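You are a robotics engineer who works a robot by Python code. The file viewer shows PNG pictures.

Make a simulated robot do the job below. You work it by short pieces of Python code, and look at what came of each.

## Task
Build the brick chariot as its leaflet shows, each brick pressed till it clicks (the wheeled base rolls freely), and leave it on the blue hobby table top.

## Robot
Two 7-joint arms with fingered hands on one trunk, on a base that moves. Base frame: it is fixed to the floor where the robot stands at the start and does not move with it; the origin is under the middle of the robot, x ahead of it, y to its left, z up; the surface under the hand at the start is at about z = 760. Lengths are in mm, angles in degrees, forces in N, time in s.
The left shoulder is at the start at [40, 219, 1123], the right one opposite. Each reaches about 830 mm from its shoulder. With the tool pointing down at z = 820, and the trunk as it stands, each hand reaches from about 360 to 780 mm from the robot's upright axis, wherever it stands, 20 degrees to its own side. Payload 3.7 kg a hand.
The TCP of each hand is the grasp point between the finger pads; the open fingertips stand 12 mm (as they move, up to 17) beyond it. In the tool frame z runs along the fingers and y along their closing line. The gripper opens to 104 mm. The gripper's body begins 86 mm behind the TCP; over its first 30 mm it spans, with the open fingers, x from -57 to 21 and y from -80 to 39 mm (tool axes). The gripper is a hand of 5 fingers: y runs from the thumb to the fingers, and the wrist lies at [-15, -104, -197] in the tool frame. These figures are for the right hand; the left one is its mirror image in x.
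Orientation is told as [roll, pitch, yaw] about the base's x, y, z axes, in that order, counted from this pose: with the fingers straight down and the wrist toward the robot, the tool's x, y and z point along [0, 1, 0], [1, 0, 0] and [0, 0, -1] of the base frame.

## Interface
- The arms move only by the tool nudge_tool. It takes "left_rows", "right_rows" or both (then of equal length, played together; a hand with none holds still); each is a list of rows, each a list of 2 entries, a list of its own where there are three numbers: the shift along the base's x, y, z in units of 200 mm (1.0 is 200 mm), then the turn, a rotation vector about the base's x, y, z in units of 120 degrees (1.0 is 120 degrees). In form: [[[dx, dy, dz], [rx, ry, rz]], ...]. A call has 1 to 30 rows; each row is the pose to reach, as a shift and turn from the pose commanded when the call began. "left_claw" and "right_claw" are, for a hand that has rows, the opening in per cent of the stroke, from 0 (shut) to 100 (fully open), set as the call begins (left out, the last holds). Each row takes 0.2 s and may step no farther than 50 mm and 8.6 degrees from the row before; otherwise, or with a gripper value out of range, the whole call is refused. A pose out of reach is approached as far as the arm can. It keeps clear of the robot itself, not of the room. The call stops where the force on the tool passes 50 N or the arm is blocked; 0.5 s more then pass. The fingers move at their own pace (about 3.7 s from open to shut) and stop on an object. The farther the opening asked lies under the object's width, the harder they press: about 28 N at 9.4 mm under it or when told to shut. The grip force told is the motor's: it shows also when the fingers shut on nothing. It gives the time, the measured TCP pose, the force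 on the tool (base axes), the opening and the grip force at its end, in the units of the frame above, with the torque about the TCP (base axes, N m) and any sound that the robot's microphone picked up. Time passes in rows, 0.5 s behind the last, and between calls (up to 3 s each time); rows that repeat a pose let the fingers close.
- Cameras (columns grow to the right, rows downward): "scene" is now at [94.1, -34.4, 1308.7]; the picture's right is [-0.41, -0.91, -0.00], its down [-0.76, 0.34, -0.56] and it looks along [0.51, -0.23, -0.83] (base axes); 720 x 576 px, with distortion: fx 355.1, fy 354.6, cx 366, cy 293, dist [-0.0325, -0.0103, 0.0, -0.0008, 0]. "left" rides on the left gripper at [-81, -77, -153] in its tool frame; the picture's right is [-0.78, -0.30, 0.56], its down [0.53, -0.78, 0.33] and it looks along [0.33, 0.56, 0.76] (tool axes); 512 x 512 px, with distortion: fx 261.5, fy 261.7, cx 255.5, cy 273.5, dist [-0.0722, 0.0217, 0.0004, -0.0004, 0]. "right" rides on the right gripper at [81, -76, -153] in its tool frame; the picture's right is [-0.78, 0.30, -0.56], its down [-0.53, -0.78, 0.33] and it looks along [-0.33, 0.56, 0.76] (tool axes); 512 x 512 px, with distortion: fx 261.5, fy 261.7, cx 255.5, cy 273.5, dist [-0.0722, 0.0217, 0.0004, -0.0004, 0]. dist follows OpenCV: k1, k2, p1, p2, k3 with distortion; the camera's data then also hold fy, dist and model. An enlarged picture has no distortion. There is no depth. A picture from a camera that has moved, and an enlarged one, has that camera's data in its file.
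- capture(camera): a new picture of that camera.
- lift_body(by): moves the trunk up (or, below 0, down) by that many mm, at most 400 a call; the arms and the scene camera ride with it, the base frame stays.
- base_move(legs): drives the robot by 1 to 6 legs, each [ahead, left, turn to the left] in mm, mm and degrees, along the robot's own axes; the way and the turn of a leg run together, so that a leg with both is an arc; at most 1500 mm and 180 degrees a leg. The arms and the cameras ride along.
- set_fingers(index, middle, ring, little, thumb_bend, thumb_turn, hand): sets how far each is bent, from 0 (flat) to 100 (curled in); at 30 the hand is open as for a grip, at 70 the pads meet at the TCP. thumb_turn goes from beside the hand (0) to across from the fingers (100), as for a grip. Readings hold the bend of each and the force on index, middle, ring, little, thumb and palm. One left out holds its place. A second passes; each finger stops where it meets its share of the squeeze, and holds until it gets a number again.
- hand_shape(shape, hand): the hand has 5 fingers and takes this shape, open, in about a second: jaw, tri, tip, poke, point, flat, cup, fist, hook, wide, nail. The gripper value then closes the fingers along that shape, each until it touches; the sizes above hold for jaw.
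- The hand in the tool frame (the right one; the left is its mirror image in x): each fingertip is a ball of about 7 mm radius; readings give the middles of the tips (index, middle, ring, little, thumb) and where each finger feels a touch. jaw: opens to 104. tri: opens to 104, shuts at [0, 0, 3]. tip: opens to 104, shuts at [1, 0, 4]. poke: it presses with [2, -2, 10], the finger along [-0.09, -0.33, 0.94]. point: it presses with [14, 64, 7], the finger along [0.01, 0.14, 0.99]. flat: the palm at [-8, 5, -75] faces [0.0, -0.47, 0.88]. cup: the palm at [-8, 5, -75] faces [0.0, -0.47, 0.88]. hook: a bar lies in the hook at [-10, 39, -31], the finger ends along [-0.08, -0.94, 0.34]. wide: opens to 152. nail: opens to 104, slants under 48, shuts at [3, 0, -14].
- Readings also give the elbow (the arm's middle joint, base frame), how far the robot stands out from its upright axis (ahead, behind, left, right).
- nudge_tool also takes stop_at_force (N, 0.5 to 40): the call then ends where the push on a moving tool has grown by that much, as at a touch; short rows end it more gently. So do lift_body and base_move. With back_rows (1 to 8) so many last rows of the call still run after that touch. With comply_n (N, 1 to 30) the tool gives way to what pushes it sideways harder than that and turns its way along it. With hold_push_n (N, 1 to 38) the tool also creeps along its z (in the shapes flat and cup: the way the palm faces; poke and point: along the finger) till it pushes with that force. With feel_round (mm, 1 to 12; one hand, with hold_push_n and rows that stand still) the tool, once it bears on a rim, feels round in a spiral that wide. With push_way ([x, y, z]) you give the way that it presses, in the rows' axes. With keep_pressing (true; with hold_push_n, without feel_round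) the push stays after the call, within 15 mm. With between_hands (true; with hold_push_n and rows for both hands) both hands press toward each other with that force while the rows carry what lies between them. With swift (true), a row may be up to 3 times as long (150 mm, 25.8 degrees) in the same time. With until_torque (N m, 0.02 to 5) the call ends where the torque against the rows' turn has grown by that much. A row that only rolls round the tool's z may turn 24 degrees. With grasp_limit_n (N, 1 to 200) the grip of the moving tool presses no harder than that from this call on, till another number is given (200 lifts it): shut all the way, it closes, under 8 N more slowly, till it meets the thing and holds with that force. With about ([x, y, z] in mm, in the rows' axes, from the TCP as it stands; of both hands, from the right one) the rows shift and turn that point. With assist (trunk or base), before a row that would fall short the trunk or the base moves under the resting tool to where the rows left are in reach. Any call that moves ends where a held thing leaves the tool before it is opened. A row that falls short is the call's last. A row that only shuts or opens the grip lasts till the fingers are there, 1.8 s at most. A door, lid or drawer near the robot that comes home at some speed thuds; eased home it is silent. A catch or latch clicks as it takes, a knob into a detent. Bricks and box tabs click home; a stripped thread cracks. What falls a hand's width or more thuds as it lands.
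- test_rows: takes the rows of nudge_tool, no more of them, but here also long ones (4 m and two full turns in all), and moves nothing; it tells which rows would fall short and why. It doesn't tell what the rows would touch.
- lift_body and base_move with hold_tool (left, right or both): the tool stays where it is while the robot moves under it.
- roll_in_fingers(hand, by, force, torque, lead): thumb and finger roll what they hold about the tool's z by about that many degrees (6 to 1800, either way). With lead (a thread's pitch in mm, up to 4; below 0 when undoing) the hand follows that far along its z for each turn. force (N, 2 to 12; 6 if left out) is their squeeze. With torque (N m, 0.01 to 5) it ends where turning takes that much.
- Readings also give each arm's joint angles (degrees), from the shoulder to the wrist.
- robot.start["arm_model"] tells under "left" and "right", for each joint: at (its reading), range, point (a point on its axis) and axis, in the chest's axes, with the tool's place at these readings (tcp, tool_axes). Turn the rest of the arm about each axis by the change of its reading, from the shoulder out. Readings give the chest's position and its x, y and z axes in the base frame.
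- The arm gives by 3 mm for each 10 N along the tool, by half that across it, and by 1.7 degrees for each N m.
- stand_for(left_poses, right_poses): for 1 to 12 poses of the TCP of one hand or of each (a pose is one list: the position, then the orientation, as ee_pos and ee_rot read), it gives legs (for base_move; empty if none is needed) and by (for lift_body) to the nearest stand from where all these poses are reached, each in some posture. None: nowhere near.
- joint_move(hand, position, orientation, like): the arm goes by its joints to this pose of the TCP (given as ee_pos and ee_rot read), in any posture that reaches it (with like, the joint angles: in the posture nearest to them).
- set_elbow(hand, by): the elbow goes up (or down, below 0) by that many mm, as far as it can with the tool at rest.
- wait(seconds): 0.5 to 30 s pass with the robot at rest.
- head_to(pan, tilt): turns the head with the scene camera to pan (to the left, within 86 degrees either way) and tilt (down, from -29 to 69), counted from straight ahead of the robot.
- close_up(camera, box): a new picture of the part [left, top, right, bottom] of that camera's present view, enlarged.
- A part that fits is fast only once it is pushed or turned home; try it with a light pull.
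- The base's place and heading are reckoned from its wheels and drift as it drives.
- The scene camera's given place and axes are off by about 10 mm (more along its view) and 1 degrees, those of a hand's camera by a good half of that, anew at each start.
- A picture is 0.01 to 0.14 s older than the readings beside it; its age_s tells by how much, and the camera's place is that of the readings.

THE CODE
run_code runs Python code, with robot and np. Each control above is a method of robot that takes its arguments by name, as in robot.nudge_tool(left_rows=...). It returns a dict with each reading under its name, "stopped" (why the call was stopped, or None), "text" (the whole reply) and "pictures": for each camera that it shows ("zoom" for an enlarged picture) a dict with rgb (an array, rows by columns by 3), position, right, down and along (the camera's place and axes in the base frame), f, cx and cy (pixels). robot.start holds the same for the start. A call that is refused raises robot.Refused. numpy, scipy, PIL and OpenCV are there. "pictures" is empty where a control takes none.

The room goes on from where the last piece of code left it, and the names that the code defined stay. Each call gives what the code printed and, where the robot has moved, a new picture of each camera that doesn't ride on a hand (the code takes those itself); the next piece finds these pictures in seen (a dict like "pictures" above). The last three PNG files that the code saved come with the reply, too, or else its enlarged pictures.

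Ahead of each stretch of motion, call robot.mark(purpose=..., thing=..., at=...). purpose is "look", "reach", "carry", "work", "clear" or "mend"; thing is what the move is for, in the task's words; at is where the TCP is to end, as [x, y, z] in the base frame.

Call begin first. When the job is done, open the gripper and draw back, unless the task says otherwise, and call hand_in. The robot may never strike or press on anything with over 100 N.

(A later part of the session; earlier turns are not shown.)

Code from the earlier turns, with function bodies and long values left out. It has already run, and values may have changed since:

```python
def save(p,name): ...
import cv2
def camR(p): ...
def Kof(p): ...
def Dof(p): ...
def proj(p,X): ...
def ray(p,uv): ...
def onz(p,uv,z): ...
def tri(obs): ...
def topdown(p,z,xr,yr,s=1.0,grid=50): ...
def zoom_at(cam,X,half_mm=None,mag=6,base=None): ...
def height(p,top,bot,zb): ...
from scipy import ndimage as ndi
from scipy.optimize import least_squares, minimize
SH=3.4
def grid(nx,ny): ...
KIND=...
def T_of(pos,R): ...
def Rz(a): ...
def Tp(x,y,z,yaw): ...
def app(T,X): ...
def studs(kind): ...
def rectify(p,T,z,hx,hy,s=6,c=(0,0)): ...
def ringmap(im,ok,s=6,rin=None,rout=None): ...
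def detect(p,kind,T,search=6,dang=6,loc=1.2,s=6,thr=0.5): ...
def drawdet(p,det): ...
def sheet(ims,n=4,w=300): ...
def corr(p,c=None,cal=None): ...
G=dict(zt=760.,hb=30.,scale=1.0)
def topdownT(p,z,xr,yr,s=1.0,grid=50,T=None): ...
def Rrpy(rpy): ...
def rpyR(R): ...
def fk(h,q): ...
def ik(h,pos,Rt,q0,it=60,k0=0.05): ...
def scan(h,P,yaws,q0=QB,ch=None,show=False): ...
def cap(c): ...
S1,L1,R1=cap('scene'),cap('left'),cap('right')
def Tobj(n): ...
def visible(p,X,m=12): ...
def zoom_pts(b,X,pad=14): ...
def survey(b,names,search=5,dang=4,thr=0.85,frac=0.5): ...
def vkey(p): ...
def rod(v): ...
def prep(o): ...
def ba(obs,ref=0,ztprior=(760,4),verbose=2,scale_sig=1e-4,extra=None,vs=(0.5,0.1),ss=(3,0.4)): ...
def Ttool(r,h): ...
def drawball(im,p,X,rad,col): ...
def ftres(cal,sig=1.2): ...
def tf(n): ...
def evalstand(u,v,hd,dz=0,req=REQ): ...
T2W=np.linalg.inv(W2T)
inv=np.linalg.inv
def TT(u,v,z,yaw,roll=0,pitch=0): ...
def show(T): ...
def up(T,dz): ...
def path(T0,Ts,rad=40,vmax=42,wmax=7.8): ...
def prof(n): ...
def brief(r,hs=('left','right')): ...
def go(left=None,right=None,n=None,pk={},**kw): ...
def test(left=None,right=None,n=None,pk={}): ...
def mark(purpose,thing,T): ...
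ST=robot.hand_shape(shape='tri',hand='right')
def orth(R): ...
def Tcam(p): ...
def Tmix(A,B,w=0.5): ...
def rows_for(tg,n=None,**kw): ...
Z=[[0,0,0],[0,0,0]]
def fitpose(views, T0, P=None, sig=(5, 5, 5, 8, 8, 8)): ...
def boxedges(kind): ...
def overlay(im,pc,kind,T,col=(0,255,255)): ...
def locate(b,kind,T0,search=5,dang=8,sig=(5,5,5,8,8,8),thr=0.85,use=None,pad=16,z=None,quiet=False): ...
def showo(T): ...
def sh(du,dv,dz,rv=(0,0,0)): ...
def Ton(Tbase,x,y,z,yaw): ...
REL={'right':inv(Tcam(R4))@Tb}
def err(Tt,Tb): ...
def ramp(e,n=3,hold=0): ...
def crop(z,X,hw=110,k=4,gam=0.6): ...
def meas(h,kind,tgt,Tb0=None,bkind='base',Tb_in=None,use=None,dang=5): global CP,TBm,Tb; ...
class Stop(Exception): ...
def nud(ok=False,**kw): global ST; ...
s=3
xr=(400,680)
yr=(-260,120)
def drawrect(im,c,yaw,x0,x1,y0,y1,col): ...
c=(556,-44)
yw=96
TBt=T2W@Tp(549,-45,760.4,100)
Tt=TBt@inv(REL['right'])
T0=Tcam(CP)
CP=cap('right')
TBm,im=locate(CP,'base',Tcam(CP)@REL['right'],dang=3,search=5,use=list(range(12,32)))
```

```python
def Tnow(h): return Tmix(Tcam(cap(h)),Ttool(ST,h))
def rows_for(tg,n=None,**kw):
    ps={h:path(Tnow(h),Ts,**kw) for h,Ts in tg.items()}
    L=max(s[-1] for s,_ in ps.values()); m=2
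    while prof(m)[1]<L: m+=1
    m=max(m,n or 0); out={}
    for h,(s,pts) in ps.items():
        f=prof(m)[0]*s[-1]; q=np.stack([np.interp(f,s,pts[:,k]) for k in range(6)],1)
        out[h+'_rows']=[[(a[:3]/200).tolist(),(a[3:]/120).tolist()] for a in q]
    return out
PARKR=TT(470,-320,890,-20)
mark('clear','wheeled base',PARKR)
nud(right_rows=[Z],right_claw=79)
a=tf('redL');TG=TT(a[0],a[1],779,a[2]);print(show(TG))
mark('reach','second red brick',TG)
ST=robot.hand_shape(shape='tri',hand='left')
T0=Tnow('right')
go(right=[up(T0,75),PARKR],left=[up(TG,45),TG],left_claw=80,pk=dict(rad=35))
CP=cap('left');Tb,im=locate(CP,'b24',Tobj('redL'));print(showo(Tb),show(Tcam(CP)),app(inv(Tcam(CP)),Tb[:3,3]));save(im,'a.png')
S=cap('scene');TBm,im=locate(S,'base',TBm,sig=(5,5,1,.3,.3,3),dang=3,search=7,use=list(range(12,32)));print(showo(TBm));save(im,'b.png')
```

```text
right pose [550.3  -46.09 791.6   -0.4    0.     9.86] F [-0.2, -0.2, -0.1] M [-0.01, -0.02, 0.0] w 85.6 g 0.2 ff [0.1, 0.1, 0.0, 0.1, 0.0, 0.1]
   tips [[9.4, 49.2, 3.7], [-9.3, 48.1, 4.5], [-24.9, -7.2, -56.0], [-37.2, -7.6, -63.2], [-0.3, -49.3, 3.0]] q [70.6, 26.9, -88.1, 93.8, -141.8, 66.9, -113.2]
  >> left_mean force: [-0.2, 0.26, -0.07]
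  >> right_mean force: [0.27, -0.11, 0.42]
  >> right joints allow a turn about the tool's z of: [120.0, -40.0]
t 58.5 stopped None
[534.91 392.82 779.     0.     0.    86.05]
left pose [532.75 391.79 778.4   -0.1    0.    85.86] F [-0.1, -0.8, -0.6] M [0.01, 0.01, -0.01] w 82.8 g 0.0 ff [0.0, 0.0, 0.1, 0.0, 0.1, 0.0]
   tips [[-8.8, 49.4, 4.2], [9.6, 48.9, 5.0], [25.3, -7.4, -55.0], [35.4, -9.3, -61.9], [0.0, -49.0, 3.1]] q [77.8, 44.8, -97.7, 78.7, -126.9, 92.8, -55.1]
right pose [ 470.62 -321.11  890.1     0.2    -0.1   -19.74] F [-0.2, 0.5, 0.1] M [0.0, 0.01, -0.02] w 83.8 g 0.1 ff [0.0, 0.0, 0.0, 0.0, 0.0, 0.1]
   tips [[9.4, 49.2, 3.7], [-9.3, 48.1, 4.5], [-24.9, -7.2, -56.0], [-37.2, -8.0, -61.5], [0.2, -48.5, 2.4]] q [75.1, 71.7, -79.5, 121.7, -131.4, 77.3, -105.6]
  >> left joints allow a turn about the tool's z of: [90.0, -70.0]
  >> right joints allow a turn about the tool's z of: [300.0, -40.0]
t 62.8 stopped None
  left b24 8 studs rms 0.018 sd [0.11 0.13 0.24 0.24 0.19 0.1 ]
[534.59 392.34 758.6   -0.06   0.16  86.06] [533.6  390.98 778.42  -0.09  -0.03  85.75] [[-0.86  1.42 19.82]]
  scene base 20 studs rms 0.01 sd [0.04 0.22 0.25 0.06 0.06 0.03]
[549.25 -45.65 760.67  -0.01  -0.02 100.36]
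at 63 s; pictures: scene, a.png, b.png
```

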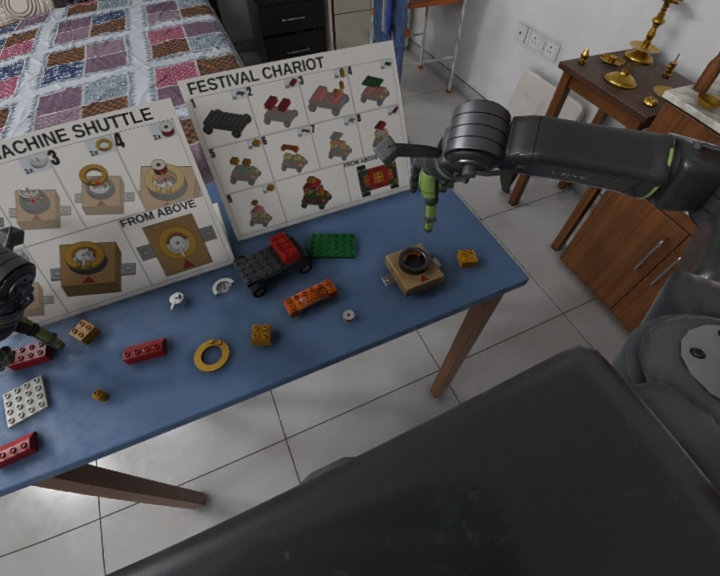

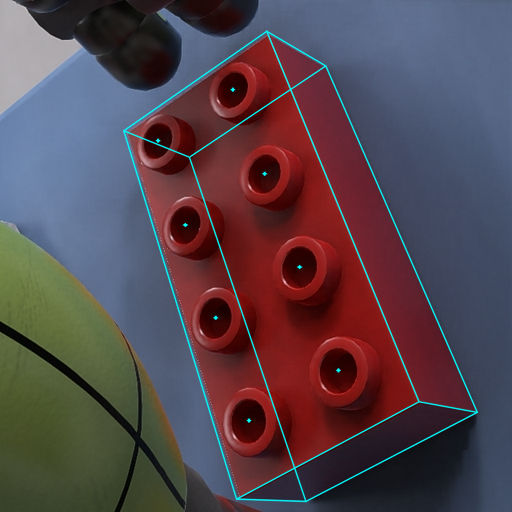

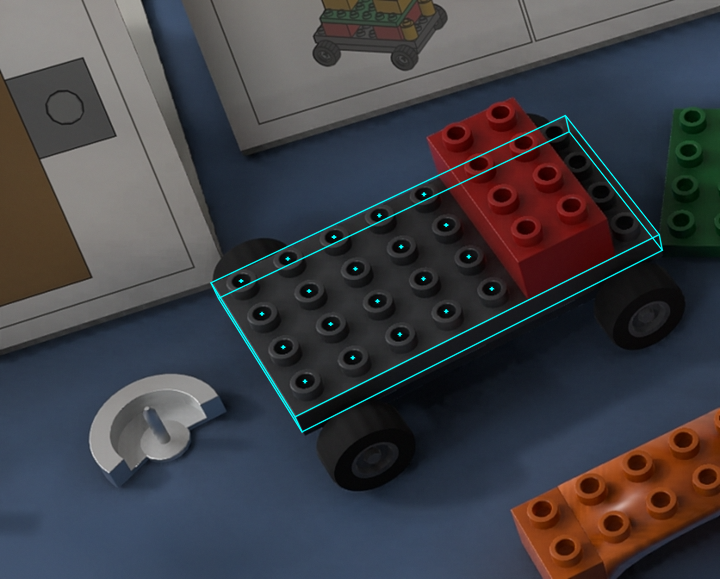

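```python
def inhand(h,kind,T0,**kw):
    global CP,Tb
    CP=cap(h);Tb,im=locate(CP,kind,T0,**kw);REL[h]=inv(Tcam(CP))@Tb
    print('obj',showo(Tb),'tool',show(Tcam(CP)),'in hand',REL[h][:3,3]);save(im,'a.png')
nud(left_rows=[sh(1,1.3,-3.2)]*2+[sh(1,1.3,-3.2)]*4,left_claw=0)
inhand('left','b24',Tb)
def tooltarget(h,tgt,yaw):
    c=[(abs((show(Ton(TBm,*tgt[:3],tgt[3]+k)@inv(REL[h]))[5]-yaw+180)%360-180),k) for k in tgt[4]]
    t=(*tgt[:3],tgt[3]+min(c)[1]);return t,Ton(TBm,*t)@inv(REL[h])
tgt,Tt=tooltarget('left',(32,0,0,90,(0,180)),10);print(tgt,show(Tt))
T0=Tnow('left');way=[TT(525,385,850,80),TT(525,60,860,22),up(Tt,40),up(Tt,9)]
test(left=way)
```

```text
left pose [535.52 394.24 774.9   -0.1    0.    85.86] F [0.5, 0.4, 0.6] M [-0.01, -0.02, -0.02] w 56.5 g 28.2 ff [11.8, 11.4, 0.0, 0.0, 23.0, 0.0]
   tips [[-8.7, 35.5, 4.6], [9.6, 36.3, 4.1], [25.4, -7.6, -57.8], [35.7, -7.9, -65.8], [-1.5, -35.8, 3.4]] q [77.5, 44.6, -97.7, 77.9, -127.1, 92.2, -55.3]
  >> left_mean force: [0.05, 0.29, 0.13]
  >> left_touch: [[-8.2, 32.3, 4.2], [9.0, 32.3, 3.8], -, -, [-1.1, -31.9, 2.7]]
  >> right_mean force: [0.07, 0.12, -0.25]
  >> left joints allow a turn about the tool's z of: [90.0, -60.0]
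t 64.5 stopped None
  left b24 8 studs rms 0.018 sd [0.11 0.13 0.23 0.24 0.19 0.1 ]
obj [535.3  392.   759.25  -0.01   0.41  86.46] tool [535.34 392.71 775.25  -0.02   0.02  85.8 ] in hand [ 0.   -0.71 16.  ]
(32, 0, 0, 270) [544.16 -13.97 808.47  -0.44  -0.04   9.7 ]
14 rows
every row is in reach
left fingertips at the last pose, as now bent (base frame): [[530.0, -236.0, 814.0], [534.0, -220.0, 814.0], [495.0, -194.0, 876.0], [497.0, -183.0, 883.0], [461.0, -214.0, 815.0]]
at 65 s; pictures: scene, a.png
```

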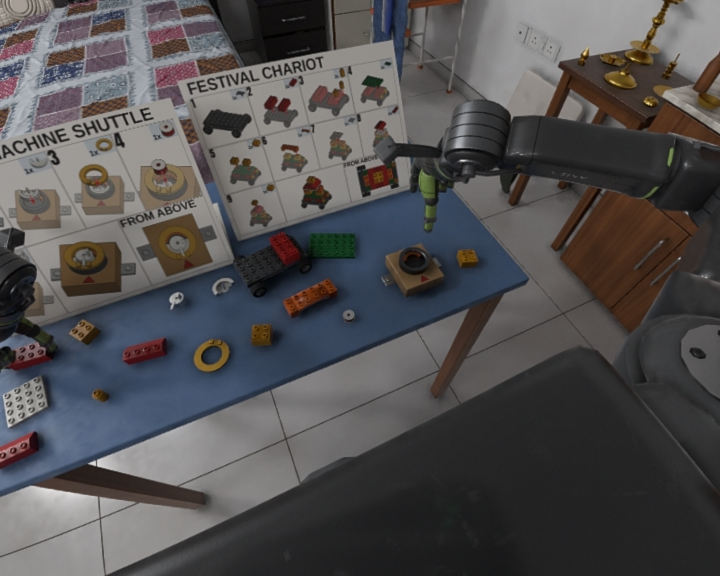

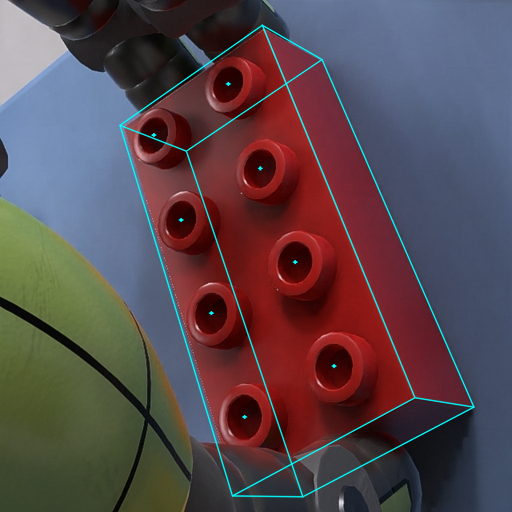

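```python
ASM=[('b24',(-32,0,0,-90))]
def asm_parts():
    return [('base',np.eye(4))]+[(k,Tp(t[0],t[1],G['hb']+t[2],t[3])) for k,t in ASM]
def blocked(C,X,kind,T,m=0):
    k=KIND[kind];lo=np.array([-k['n'][0]*8-m,-k['n'][1]*8-m,0]);hi=np.array([k['n'][0]*8+m,k['n'][1]*8+m,k['h']+2])
    a=app(inv(T),X);d=app(inv(T),C)-a
    t0=(lo-a)/d;t1=(hi-a)/d;tn=np.minimum(t0,t1).max(1);tx=np.maximum(t0,t1).min(1)
    return (tx>np.maximum(tn,0))
def locate_asm(b,T0,held=None,search=5,sig=(5,5,2,.3,.3,3),minz=0):
    ps=asm_parts();bc=corr(b);P=[];own=[]
    for i,(k,T) in enumerate(ps):
        Q=app(T,studs(k));X=app(T0,Q);v=visible(bc,X,4)&(Q[:,2]>minz)
        for j,(k2,T2) in enumerate(ps):
            if j!=i and j>0: v&=~blocked(bc['position'],X,k2,T0@T2,2)
        if held is not None: v&=~blocked(bc['position'],X,held[0],held[1],2.5)
        for s in np.where(v)[0]: P.append(Q[s]);own.append((i,s))
    P=np.array(P);z=zoom_pts(b,app(T0,P),pad=10);pc=corr(z);T=T0;s=6
    for it in range(2):
        maps={}
        for zz in set(P[:,2].round(3)):
            im,xs,ys,ok=rectify(pc,T,zz*G['scale'],80,48,s);maps[zz]=ringmap(im,ok,s)
        off=np.zeros((len(P),2))
        if it==0:
            Mb={k:cv2.GaussianBlur(cv2.dilate(M,np.ones((5,5))),(0,0),1.5) for k,M in maps.items()}
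            d=np.arange(-search,search+.01,0.34);DX,DY=np.meshgrid(d,d);best=-9
            for a in np.arange(-3,3.1,1):
                q=P[:,:2]@Rz(a)[:2,:2].T
                sc=sum(ndi.map_coordinates(Mb[p[2].round(3)],[(y+DY+48)*s,(x+DX+80)*s],order=1) for (x,y),p in zip(q,P))
                i=np.unravel_index(sc.argmax(),sc.shape)
                if sc[i]>best: best=sc[i];off=q+[DX[i],DY[i]]-P[:,:2]
        det=[];n=9 if it==0 else 5
        for i,p in enumerate(P):
            M=maps[p[2].round(3)];c=int(round((p[0]+off[i,0]+80)*s));r=int(round((p[1]+off[i,1]+48)*s))
            w=M[r-n:r+n+1,c-n:c+n+1];a,bb=np.unravel_index(w.argmax(),w.shape)
            if a in(0,2*n) or bb in(0,2*n) or w[a,bb]<0.9: continue
            da=0.5*(w[a-1,bb]-w[a+1,bb])/(w[a-1,bb]-2*w[a,bb]+w[a+1,bb]);db=0.5*(w[a,bb-1]-w[a,bb+1])/(w[a,bb-1]-2*w[a,bb]+w[a,bb+1])
            det.append((i,proj(pc,app(T,[(c-n+bb+db)/s-80,(r-n+a+da)/s-48,p[2]*G['scale']]))[0],float(w[a,bb])))
        if not det: print('asm: none found');return T0,z['rgb'].copy()
        T,e,sd=fitpose([(pc,det)],T0,P,sig)
    print(' ',b['cam'],'asm',len(det),'of',len(P),'rms',round(e,3),'sd',sd)
    im=drawdet(z,det)
    for k,Tk in ps: overlay(im,pc,k,T@Tk,(0,200,200))
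    return T,cv2.addWeighted(im,0.6,z['rgb'],0.4,0)
def meas(h,kind,tgt,Tb0=None,cam=None,dang=5,sig=(5,5,5,8,8,8),search=5):
    global Tb,TBm,CP
    CP=cap(h);Tc=Tcam(CP);b=CP if cam is None else cap(cam)
    T,im1=locate(b,kind,Tc@REL[h] if Tb0 is None else Tb0,dang=dang,sig=sig,search=search)
    if T is None: save(im1,'a.png');return
    TB_,im2=locate_asm(b,TBm,(kind,T),search=search)
    e=err(Ton(TB_,*tgt),T)
    if cam is None: Tb,TBm=T,TB_
    print('ERR',e,'base',showo(TB_),'in hand',app(inv(Tc),T[:3,3]),'tool',show(Tc))
    n=min(len(im1),len(im2));save(np.hstack([im1[:n],im2[:n]]),'a.png' if cam is None else 'b.png');return e
mark('carry','second red brick',Tt)
go(left=way,pk=dict(vmax=38))
e=meas('left','b24',tgt)
```

```text
left pose [544.15 -14.86 818.7   -0.4   -0.1    9.86] F [0.6, 0.2, -0.6] M [0.03, -0.01, 0.0] w 51.0 g 28.3 ff [13.6, 14.4, 0.0, 0.1, 28.0, 0.0]
   tips [[-8.7, 35.5, 4.6], [9.6, 36.3, 4.1], [24.9, -5.3, -65.6], [36.5, -5.4, -71.3], [0.1, -36.5, 2.6]] q [82.9, 10.2, -100.1, 86.2, -134.4, 78.1, -85.3]
  >> left_touch: [[-7.8, 31.7, 3.6], [8.9, 32.0, 4.0], -, -, [-0.2, -31.5, 2.4]]
  >> left joints allow a turn about the tool's z of: [60.0, -80.0]
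t 68.0 stopped None
  left b24 8 studs rms 0.016 sd [0.11 0.12 0.22 0.23 0.19 0.1 ]
  left asm 20 of 20 rms 0.051 sd [0.02 0.03 0.08 0.06 0.05 0.03]
ERR [ -0.68  -0.32 -11.12  -0.21   0.43   0.47] base [548.81 -46.93 760.33  -0.16  -0.15 100.12] in hand [[ 0.8  -0.41 16.36]] tool [544.24 -15.72 819.51  -0.3   -0.25   9.56]
at 68 s; pictures: scene, a.png
```

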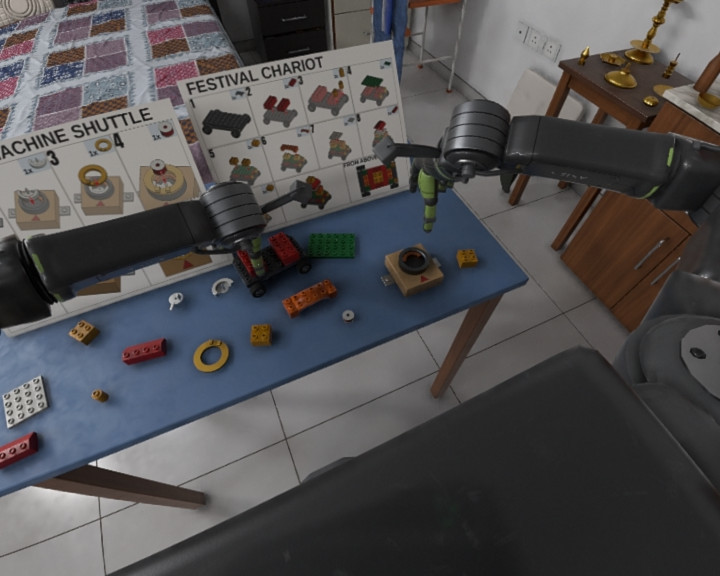

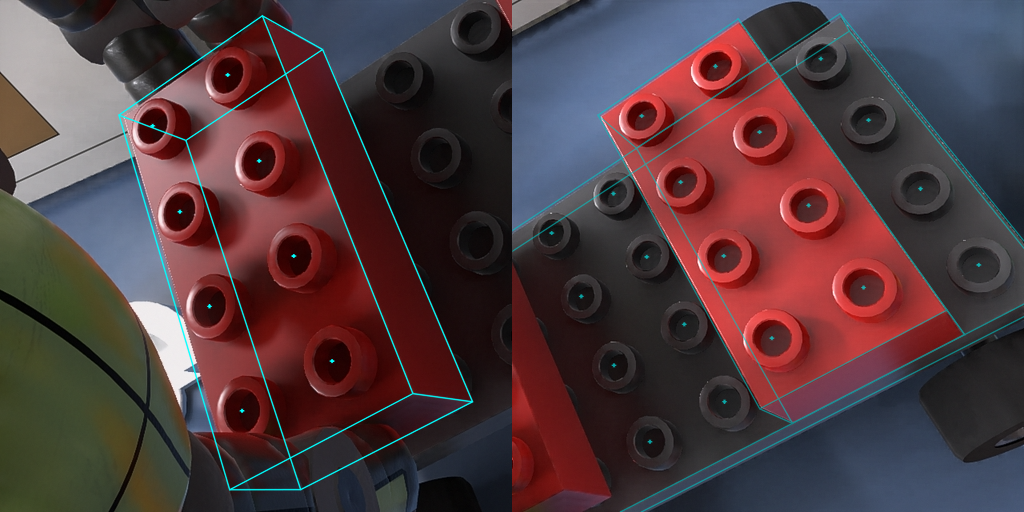

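```python
def approach(h,e,gap=4.6,k=1.0):
    d=np.array(e)*k;d[2]=e[2]+gap
    nud(**{h+'_rows':ramp(d,3)})
approach('left',e)
e=meas('left','b24',tgt)
if np.abs(e[:2]).max()<0.7 and abs(e[5])<0.6:
    mark('work','second red brick',Tt)
    nud(left_rows=[sh(e[0],e[1],-1,e[3:])]*8,hold_push_n=38,push_way=[0,0,-1])
    e=meas('left','b24',tgt)
```

```text
left pose [542.93 -14.28 812.3   -0.6    0.5   10.26] F [0.4, -0.1, 0.1] M [0.06, -0.03, -0.02] w 51.0 g 28.1 ff [13.7, 14.3, 0.1, 0.0, 28.0, 0.0]
   tips [[-8.7, 35.5, 4.6], [9.6, 36.3, 4.1], [24.9, -5.3, -65.6], [36.5, -5.4, -71.3], [0.1, -36.5, 2.6]] q [82.2, 10.0, -100.3, 85.4, -134.3, 77.7, -85.1]
  >> left_touch: [[-8.3, 32.7, 3.9], [9.4, 31.8, 5.0], -, -, [-0.2, -32.5, 3.4]]
  >> left joints allow a turn about the tool's z of: [60.0, -80.0]
t 69.0 stopped None
  left b24 8 studs rms 0.019 sd [0.11 0.13 0.23 0.24 0.19 0.1 ]
  left asm 20 of 20 rms 0.035 sd [0.02 0.03 0.08 0.06 0.05 0.03]
ERR [ 0.41 -0.36 -4.21 -0.04 -0.24 -0.06] base [549.   -45.89 758.14  -0.23  -0.   100.27] in hand [[ 0.84 -0.4  16.32]] tool [543.58 -14.54 810.35  -0.52   0.62  10.25]
left pose [545.97 -18.98 804.1   -1.6   -1.    10.36] F [-1.4, 0.1, 35.2] M [0.02, 0.01, -0.03] w 51.5 g 27.5 ff [12.7, 15.5, 0.0, 0.0, 30.4, 0.1]
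   tips [[-8.0, 34.1, 4.4], [9.1, 33.4, 2.1], [24.9, -5.3, -65.6], [36.5, -5.4, -71.3], [1.1, -38.1, 2.7]] q [80.9, 9.3, -101.0, 83.8, -136.8, 75.8, -83.9]
  >> left_mean force: [-2.15, 0.32, 27.79]
  >> left_touch: [[-7.7, 30.3, 4.1], [9.1, 29.8, 2.4], -, -, [1.9, -33.9, 2.7]]
  >> right_mean force: [0.02, 0.0, -0.05]
  >> left joints allow a turn about the tool's z of: [60.0, -70.0]
  >> heard: click
t 71.0 stopped None
  left b24 8 studs rms 0.024 sd [0.11 0.13 0.23 0.24 0.19 0.1 ]
  left asm 20 of 20 rms 0.032 sd [0.02 0.04 0.07 0.06 0.05 0.03]
ERR [ 0.07 -0.13 -0.16 -0.44 -0.11 -0.06] base [550.2  -49.14 758.67  -0.14  -0.07 100.31] in hand [[ 1.06 -2.7  12.01]] tool [546.97 -17.78 802.62  -1.49  -0.94  10.22]
at 71 s; pictures: scene, a.png
```

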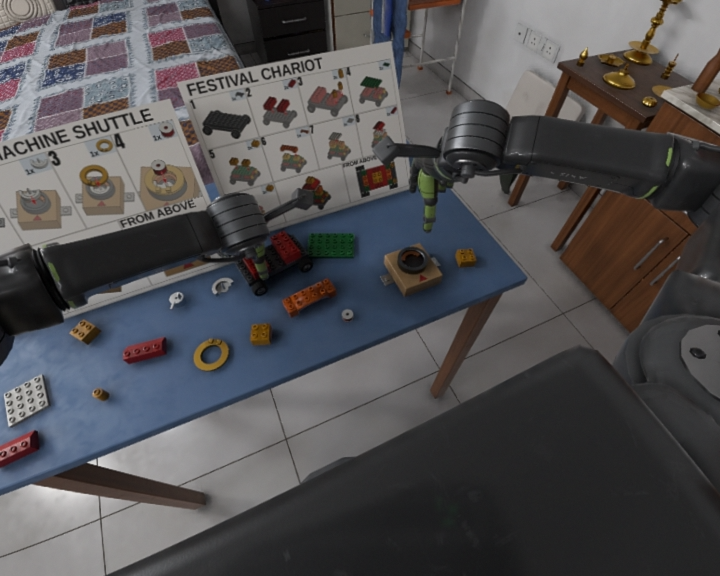

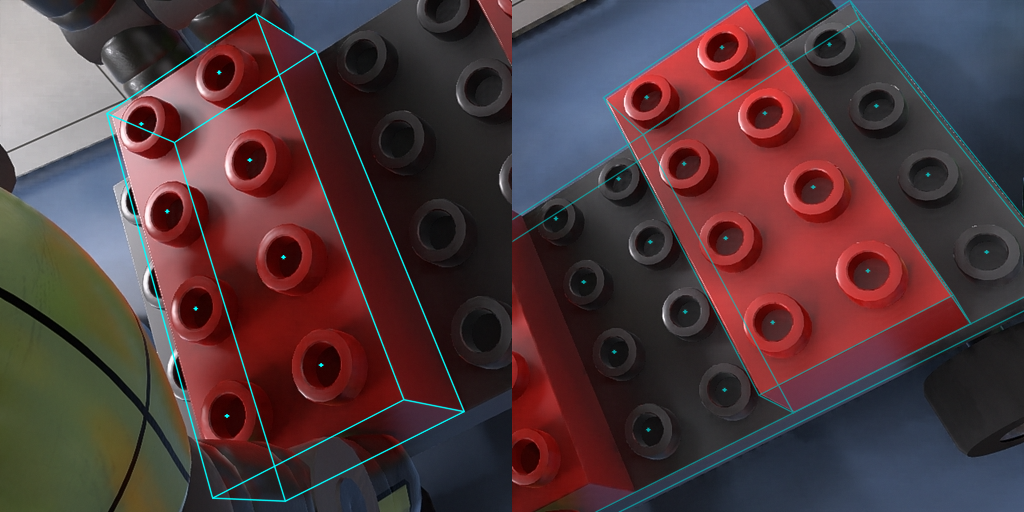

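```python
ASM.append(('b24',tgt))
mark('clear','second red brick',up(Tt,50))
nud(left_rows=ramp([0,0,12],3))
e=meas('left','b24',tgt,Tb)
```

```text
left pose [545.48 -17.01 804.7   -1.2   -0.6   10.36] F [-2.5, 0.9, 18.0] M [0.05, -0.13, 0.05] w 51.5 g 27.8 ff [12.8, 14.5, 0.0, 0.0, 29.8, 0.0]
   tips [[-8.0, 34.1, 4.4], [9.1, 34.3, 2.7], [24.9, -5.3, -65.6], [36.5, -5.4, -71.3], [1.1, -38.1, 2.7]] q [81.3, 9.5, -101.1, 84.4, -136.2, 76.3, -84.0]
  >> left_touch: [[-7.5, 29.9, 3.9], [8.6, 31.1, 3.7], -, -, [1.2, -34.2, 3.1]]
  >> left joints allow a turn about the tool's z of: [60.0, -80.0]
t 71.8 stopped None
  left b24 8 studs rms 0.024 sd [0.11 0.12 0.22 0.24 0.19 0.1 ]
  left asm 20 of 20 rms 0.035 sd [0.02 0.04 0.08 0.06 0.05 0.03]
ERR [ 0.09 -0.16 -0.15 -0.46 -0.15 -0.09] base [550.98 -48.34 760.11  -0.07  -0.18 100.35] in hand [[ 1.05 -2.61 12.2 ]] tool [547.61 -17.09 804.25  -1.04  -0.74  10.28]
at 72 s; pictures: scene, a.png
```

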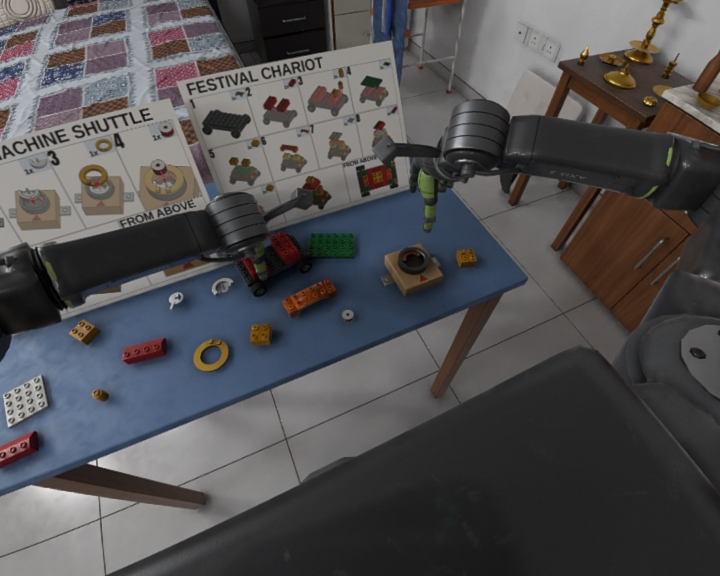

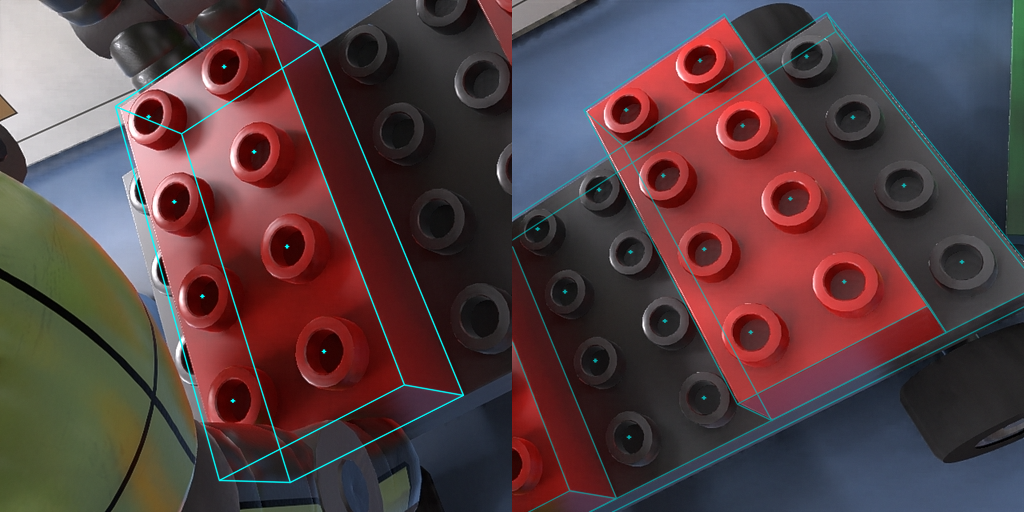

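```python
nud(left_rows=ramp([-1.5,0,13],3))
assert ST['left_force'][2]<5
nud(left_rows=[sh(-0.5,0,0.5)]*3,left_claw=76)
CP=cap('left');TBm,im=locate_asm(CP,TBm);print(showo(TBm),app(inv(Tcam(CP)),Ton(TBm,*tgt)[:3,3]));save(im,'a.png')
```

```text
left pose [541.7  -15.23 805.7   -0.6    0.1   10.36] F [0.2, -0.1, 0.9] M [-0.02, -0.11, 0.01] w 50.9 g 28.5 ff [12.9, 13.8, 0.0, 0.0, 26.3, 0.0]
   tips [[-7.6, 34.8, 4.3], [9.2, 35.3, 3.1], [24.9, -5.3, -65.6], [36.5, -5.4, -71.3], [1.1, -38.1, 2.7]] q [81.8, 9.9, -101.0, 85.5, -135.3, 77.2, -84.0]
  >> left_touch: [[-8.3, 31.7, 4.5], [8.9, 30.4, 2.6], -, -, [1.3, -32.9, 2.7]]
  >> left joints allow a turn about the tool's z of: [60.0, -80.0]
t 73.3 stopped None
left pose [542.15 -15.26 804.7   -0.8    0.2   10.16] F [0.1, 0.9, -0.3] M [0.0, 0.03, 0.0] w 78.4 g 0.1 ff [0.1, 0.1, 0.1, 0.0, 0.1, 0.1]
   tips [[-7.9, 47.0, 3.7], [8.5, 46.5, 3.8], [25.6, -6.6, -56.7], [36.1, -7.7, -61.9], [-0.1, -48.2, 3.7]] q [81.8, 10.1, -100.9, 85.7, -135.2, 77.2, -84.1]
  >> left_mean force: [0.12, -0.21, -0.1]
  >> right_mean force: [0.02, 0.13, 0.18]
  >> left joints allow a turn about the tool's z of: [60.0, -80.0]
t 74.7 stopped None
  left asm 28 of 28 rms 0.045 sd [0.01 0.02 0.05 0.05 0.05 0.02]
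[545.12 -46.54 759.6   -0.12  -0.12 100.2 ] [[ 0.89 -2.4  14.31]]
at 75 s; pictures: scene, a.png
```

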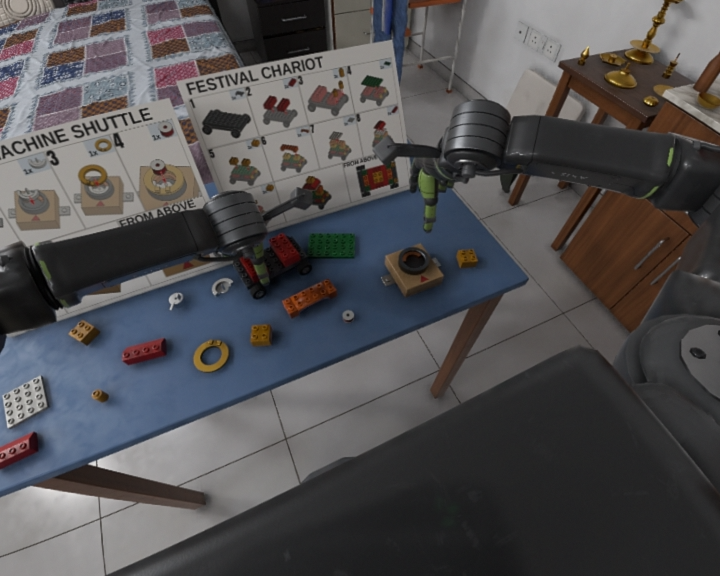

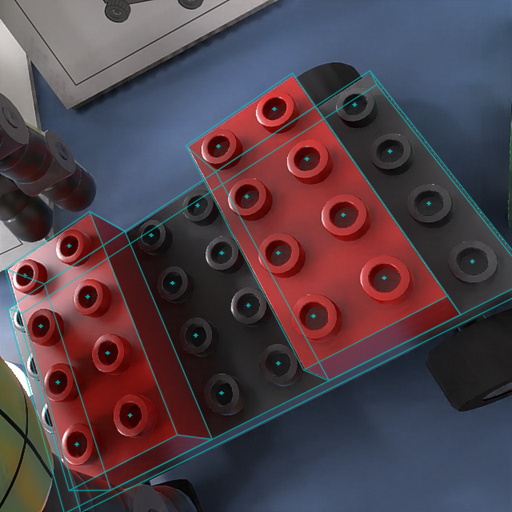

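```python
a=tf('rd1');TG=TT(a[0],a[1],779.5,8)
T0=Tnow('left')
go(left=[up(T0,40),TT(510,30,855,10)],pk=dict(rad=20),n=5)
mark('reach','first round yellow brick',TG)
ST=robot.hand_shape(shape='tip',hand='left');brief(ST,['left'])
go(left=[up(TG,60),up(TG,24)],left_claw=31,pk=dict(vmax=32))
CP=cap('left');Tb,im=locate(CP,'round',Tobj('rd1'),sig=(5,5,.01,.01,.01,.01),pad=25);print(showo(Tb),show(Tcam(CP)),app(inv(Tcam(CP)),Tb[:3,3]));save(np.hstack([im,CP['rgb']]),'a.png')
```

```text
left pose [508.88  31.45 855.7   -0.1    0.2   10.36] F [0.3, 0.5, -0.7] M [-0.03, -0.02, 0.0] w 77.8 g 0.0 ff [0.0, 0.0, 0.0, 0.0, 0.1, 0.1]
   tips [[-7.9, 47.0, 3.7], [8.5, 46.5, 3.8], [24.9, -6.8, -54.5], [36.1, -7.7, -61.9], [-0.1, -48.2, 3.7]] q [87.4, 20.0, -99.2, 101.8, -131.6, 83.7, -82.6]
  >> left joints allow a turn about the tool's z of: [60.0, -130.0]
t 76.1 stopped None
left pose [509.12  31.12 855.7    0.     0.3   10.36] F [0.5, -0.2, 0.5] M [-0.01, 0.0, 0.01] w 99.9 g 0.1 ff [0.1, 0.1, 0.0, 0.1, 0.1, 0.1]
   tips [[-0.8, 53.9, 4.3], [8.4, -2.4, -42.0], [24.9, -6.8, -54.5], [36.1, -7.7, -61.9], [-1.1, -59.5, 1.9]] q [87.4, 19.9, -99.1, 101.6, -131.5, 83.7, -82.7]
t 77.0 stopped None
left pose [411.46 278.7  804.     0.3   -0.1    7.66] F [-0.2, 0.3, 0.0] M [-0.01, 0.03, 0.0] w 30.2 g 0.0 ff [0.1, 0.0, 0.0, 0.0, 0.0, 0.0]
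   tips [[0.2, 22.9, 3.9], [9.1, -3.2, -47.2], [24.9, -6.8, -54.5], [37.3, -8.1, -62.0], [-0.3, -24.3, 2.4]] q [81.9, 70.7, -108.2, 129.5, -148.5, 63.6, -95.3]
  >> left joints allow a turn about the tool's z of: [40.0, -300.0]
t 80.5 stopped None
  left round 1 studs rms 0.0 sd [0.06 0.05 0.01 0.01 0.01 0.01]
[409.69 279.05 760.46   0.     0.    22.56] [411.61 279.1  803.39   0.23  -0.27   7.61] [[ 0.04 -2.11 42.92]]
at 81 s; pictures: scene, a.png
```

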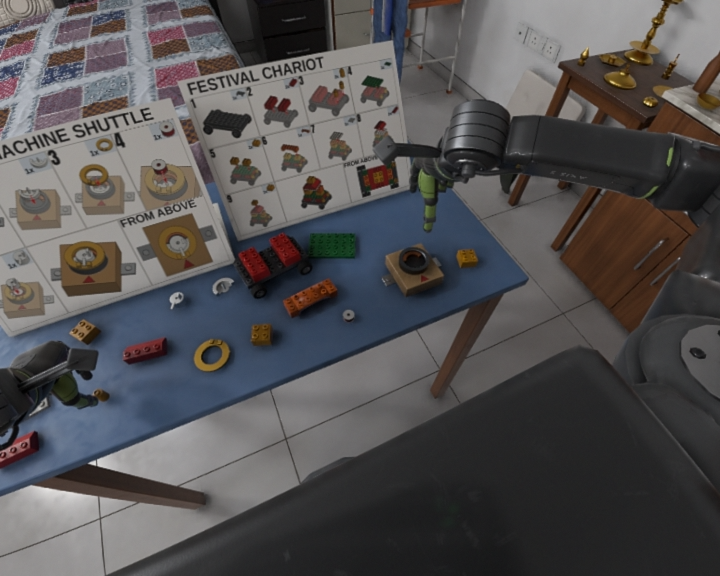

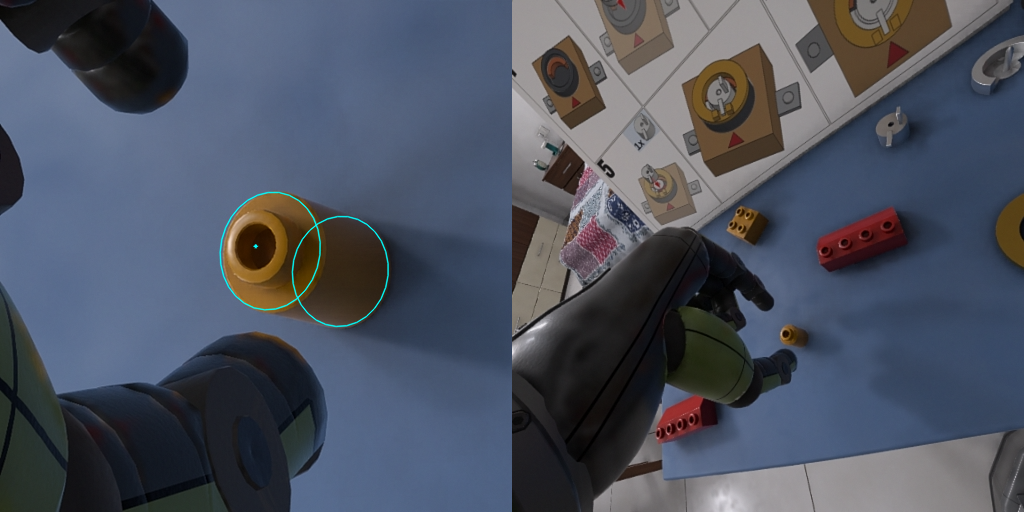

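```python
nud(left_rows=ramp([-1.3,-0.2,-24.4],4))
CP=cap('left');T0=Tb.copy();Tb,im=locate(CP,'round',T0,sig=(5,5,.01,.01,.01,.01),pad=22);q=app(inv(Tcam(CP)),Tb[:3,3])[0];print(showo(Tb),show(Tcam(CP)),q);save(im,'b.png')
```

```text
left pose [410.01 279.83 780.1    0.3   -0.1    7.66] F [0.0, -1.3, 0.0] M [-0.04, 0.01, 0.0] w 30.2 g 0.0 ff [0.0, 0.0, 0.0, 0.0, 0.0, 0.0]
   tips [[0.2, 22.9, 3.9], [9.1, -3.2, -47.2], [24.9, -6.8, -54.5], [37.3, -8.1, -62.0], [-0.3, -24.3, 2.4]] q [78.2, 69.4, -109.2, 127.3, -153.1, 61.7, -92.7]
  >> left joints allow a turn about the tool's z of: [40.0, -300.0]
t 81.6 stopped None
  left round 1 studs rms 0.0 sd [0.06 0.05 0.01 0.01 0.01 0.01]
[408.85 278.95 760.46   0.     0.    22.56] [410.37 279.2  778.81   0.31  -0.28   7.58] [-0.15 -1.63 18.35]
at 82 s; pictures: scene, b.png
```

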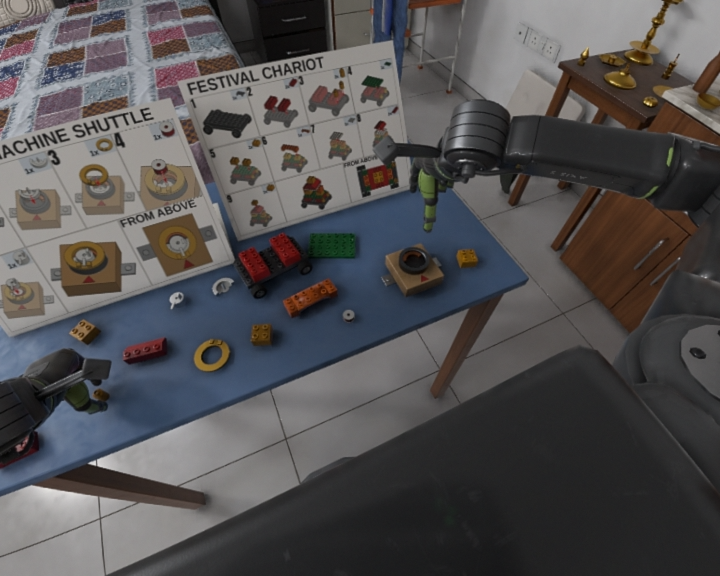

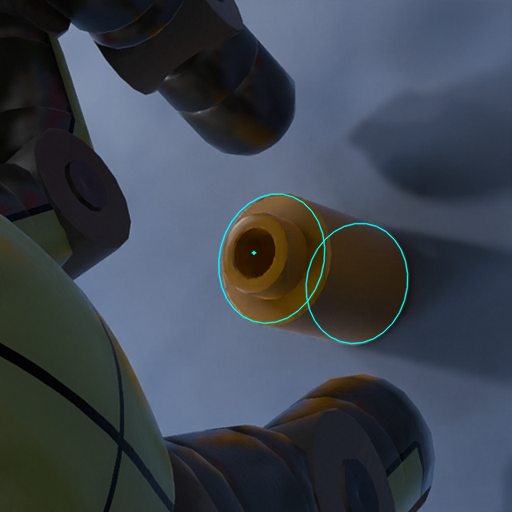

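```python
nud(left_rows=[sh(-0.7,0,-0.3)]*5,left_claw=0,grasp_limit_n=16)
CP=cap('left');Tb,im=locate(CP,'round',Tb,sig=(5,5,.01,.01,.01,.01),pad=22);q=app(inv(Tcam(CP)),Tb[:3,3])[0];print(showo(Tb),show(Tcam(CP)),q);save(im,'b.png')
S=cap('scene');z=zoom_pts(S,Tb[:3,3]);overlay(z['rgb'].copy(),corr(z),'round',Tb);save(crop(z,Tb[:3,3]+[0,0,10],100,3),'c.png')
```

```text
left pose [407.51 278.57 779.8    0.3   -0.1    7.66] F [0.2, -0.5, 0.0] M [-0.02, -0.02, -0.01] w 10.0 g 16.0 ff [14.4, 0.0, 0.0, 0.1, 14.4, 0.0]
   tips [[-0.9, 9.3, 3.9], [9.8, -2.9, -57.5], [24.6, -5.4, -64.4], [35.5, -6.9, -69.4], [-0.3, -15.4, 2.7]] q [78.1, 69.5, -109.2, 127.5, -153.4, 61.7, -92.5]
  >> left_mean force: [0.28, -0.05, 0.06]
  >> left_touch: [[-1.3, 6.2, 3.6], -, -, -, [0.8, -10.4, 2.7]]
  >> right_mean force: [0.03, 0.14, -0.25]
  >> left joints allow a turn about the tool's z of: [40.0, -300.0]
t 83.9 stopped None
  left round 1 studs rms 0.0 sd [0.06 0.05 0.01 0.01 0.01 0.01]
[405.49 278.64 760.46   0.     0.    22.56] [408.26 279.09 779.2    0.22  -0.3    7.56] [-0.15 -2.9  18.73]
at 84 s; pictures: scene, b.png, c.png
```

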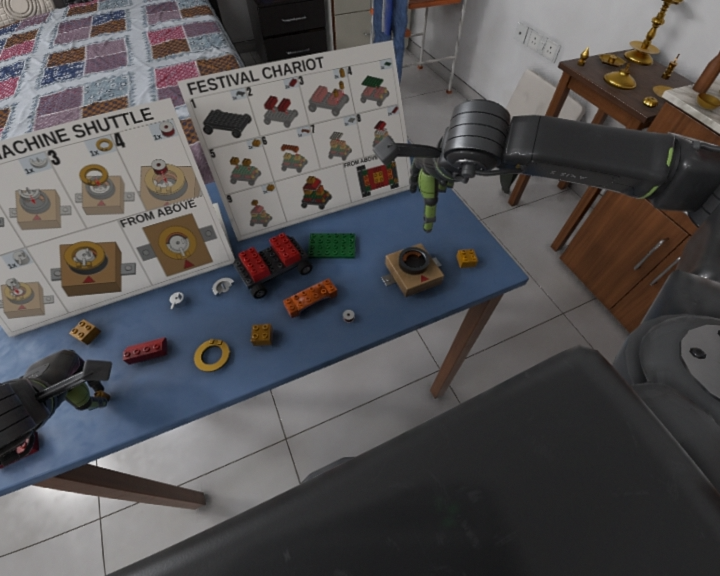

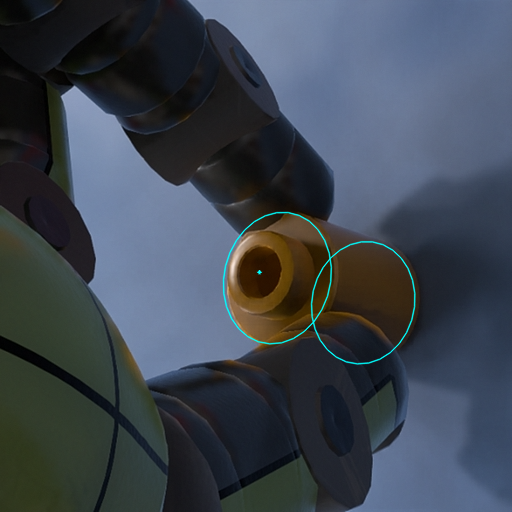

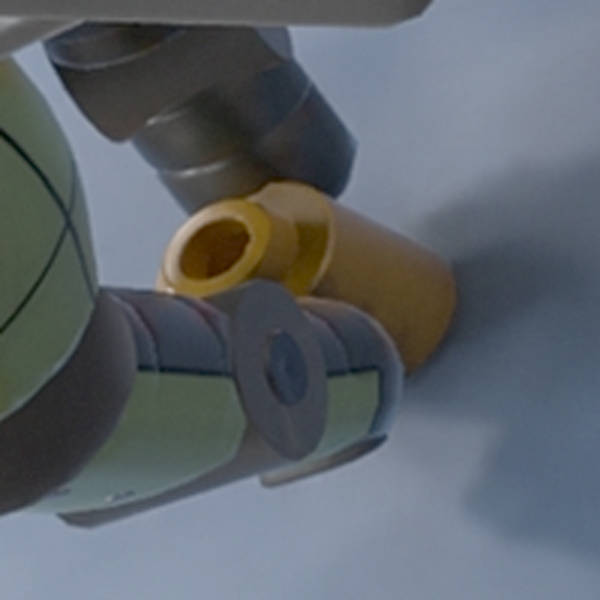

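```python
RD=dict(r=7.7,sh=3.4)
def round_pts(T,C,r,sh_):
    c=app(inv(T),C)[0];ph=np.arctan2(c[1],c[0]);P=[];N=[]
    top=19.2+SH;h=top-sh_
    def circ(rad,z,t):
        P.append(np.c_[rad*np.cos(t),rad*np.sin(t),0*t+z]);N.append(np.c_[-np.sin(t),np.cos(t),0*t])
    t=np.linspace(0,2*np.pi,25)[:-1]
    circ(2.8,top,t);circ(r,h,np.linspace(0,2*np.pi,41)[:-1]);circ(r,h-19.2,ph+np.linspace(-1.35,1.35,21))
    al=np.arccos(r/np.hypot(c[0],c[1]))
    for s_ in(-1,1):
        zz=np.linspace(h-18.5,h-1,14);P.append(np.c_[0*zz+r*np.cos(ph+s_*al),0*zz+r*np.sin(ph+s_*al),zz]);N.append(np.tile([0,0,1.],(14,1)))
    return np.concatenate(P),np.concatenate(N)
def fit_round(zs,T0,sig=(3,3,3,8,8),dims=False,offs=None):
    pcs=[z if 'fixed' in z else corr(z) for z in zs];ims=[]
    for z in zs:
        f=cv2.GaussianBlur(z['rgb'].astype(np.float32),(0,0),0.9);L=np.log(f+12)
        ims.append((np.dstack([L[...,0]*0.8,(L[...,0]-L[...,2])]),(L[...,0]-L[...,2]>0.3)&(L[...,1]-L[...,2]>0.18)))
    def mk(x): return T0@T_of(np.r_[x[:3]]+[0,0,22],rod([x[3],x[4],0]))@T_of([0,0,-22],np.eye(3))
    x=np.r_[np.zeros(5),RD['r'],RD['sh'],np.zeros(2*len(zs))]
    for rng_ in(2.0,1.3,0.8,0.5):
        T=mk(x);M=[]
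        for k,(pc,(im,ye)) in enumerate(zip(pcs,ims)):
            P,Tn=round_pts(T,pc['position'],x[5],x[6]);uv=proj(pc,app(T,P));t=proj(pc,app(T,P+0.01*Tn))-uv;t/=np.linalg.norm(t,axis=1,keepdims=True);n=np.c_[-t[:,1],t[:,0]]
            ppm=pc['f']/((T[:3,3]-pc['position'])@pc['along']);uv=uv+x[7+2*k:9+2*k]*ppm;d=np.arange(-rng_*ppm-1,rng_*ppm+1,0.25)
            Q=uv[:,None]+n[:,None]*d[None,:,None]
            pr=np.stack([ndi.map_coordinates(im[...,c],[Q[...,1],Q[...,0]],order=3,prefilter=False) for c in range(2)],-1)
            g=np.linalg.norm(np.gradient(pr,axis=1),axis=2)*4;j=g.argmax(1)
            y=ndi.map_coordinates(ye.astype(float),[Q[...,1],Q[...,0]],order=0).mean(1)
            ok=(g.max(1)>0.035)&(j>1)&(j<len(d)-2)&(y>0.15)
            M.append((ok,Q[np.arange(len(j)),j],n,ppm))
        def res(x):
            T=mk(x);r=[]
            for k,(pc,(ok,q,n,ppm)) in enumerate(zip(pcs,M)):
                P,_=round_pts(T,pc['position'],x[5],x[6]);r.append((((proj(pc,app(T,P))+x[7+2*k:9+2*k]*ppm-q)*n).sum(1)/ppm/0.1)[ok])
            o=np.repeat(offs if offs is not None else [0.001]*len(zs),2)
            return np.r_[np.concatenate(r),x[:5]/np.array(sig),(x[5:7]-[RD['r'],RD['sh']])/(1 if dims else 1e-3),x[7:]/o]
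        def rho(z_):
            m=len(x);o=np.empty((3,len(z_)));t=1+z_;o[0]=np.log1p(z_);o[1]=1/t;o[2]=-1/t**2;o[0,-m:]=z_[-m:];o[1,-m:]=1;o[2,-m:]=0;return o
        s=least_squares(res,x,loss=rho,x_scale='jac');x=s.x
    T=mk(x);out=[]
    for k,(z,pc,(ok,q,n,ppm)) in enumerate(zip(zs,pcs,M)):
        c=proj(pc,app(T,[0,0,10]))[0];hw=int(22*ppm);kk=512/(2*hw)
        A=np.array([[kk,0,256-kk*c[0]],[0,kk,256-kk*c[1]]]);im=cv2.warpAffine((255*(z['rgb']/255.)**0.65).astype(np.uint8),A,(512,512),flags=cv2.INTER_CUBIC)
        uv=proj(pc,app(T,round_pts(T,pc['position'],x[5],x[6])[0]))+x[7+2*k:9+2*k]*ppm
        for p,o in zip(uv@A[:,:2].T+A[:,2],ok): cv2.circle(im,tuple(np.round(p*16).astype(int)),20,(0,255,255) if o else (0,0,255),-1,cv2.LINE_AA,4)
        out.append(im)
    print('round x',x,'n',[int(m[0].sum()) for m in M],'med',np.median(abs(s.fun[:-len(x)]))*0.1)
    return T,np.hstack(out)
zl=locate.last[0]
T,im=fit_round([zl],Tb,sig=(3,3,.3,8,8),dims=True);print(showo(T))
Ts,_=locate(S,'round',Tb,sig=(5,5,.01,.01,.01,.01),z=z);zz=corr(z);zz['position']=zz['position']+Tb[:3,3]-Ts[:3,3];zz['fixed']=1
T,im=fit_round([zl,zz],Tb,sig=(3,3,.3,8,8),dims=True,offs=[.001,1]);print(showo(T));save(im,'a.png')
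```

```text
round x [-0.16 -0.17  0.14 -0.94  0.64  7.52  3.68 -0.   -0.  ] n [72] med 0.05971804681309774
[405.32 277.99 760.6   -1.11   0.23  22.56]
  scene round 1 studs rms 0.0 sd [0.06 0.04 0.01 0.01 0.01 0.01]
round x [ 0.02 -0.04 -0.06 -1.04  0.69  7.56  3.78  0.   -0.    0.02 -0.  ] n [71, 52] med 0.06844738886352973
[405.43 278.14 760.4   -1.22   0.24  22.56]
at 84 s; pictures: a.png
```

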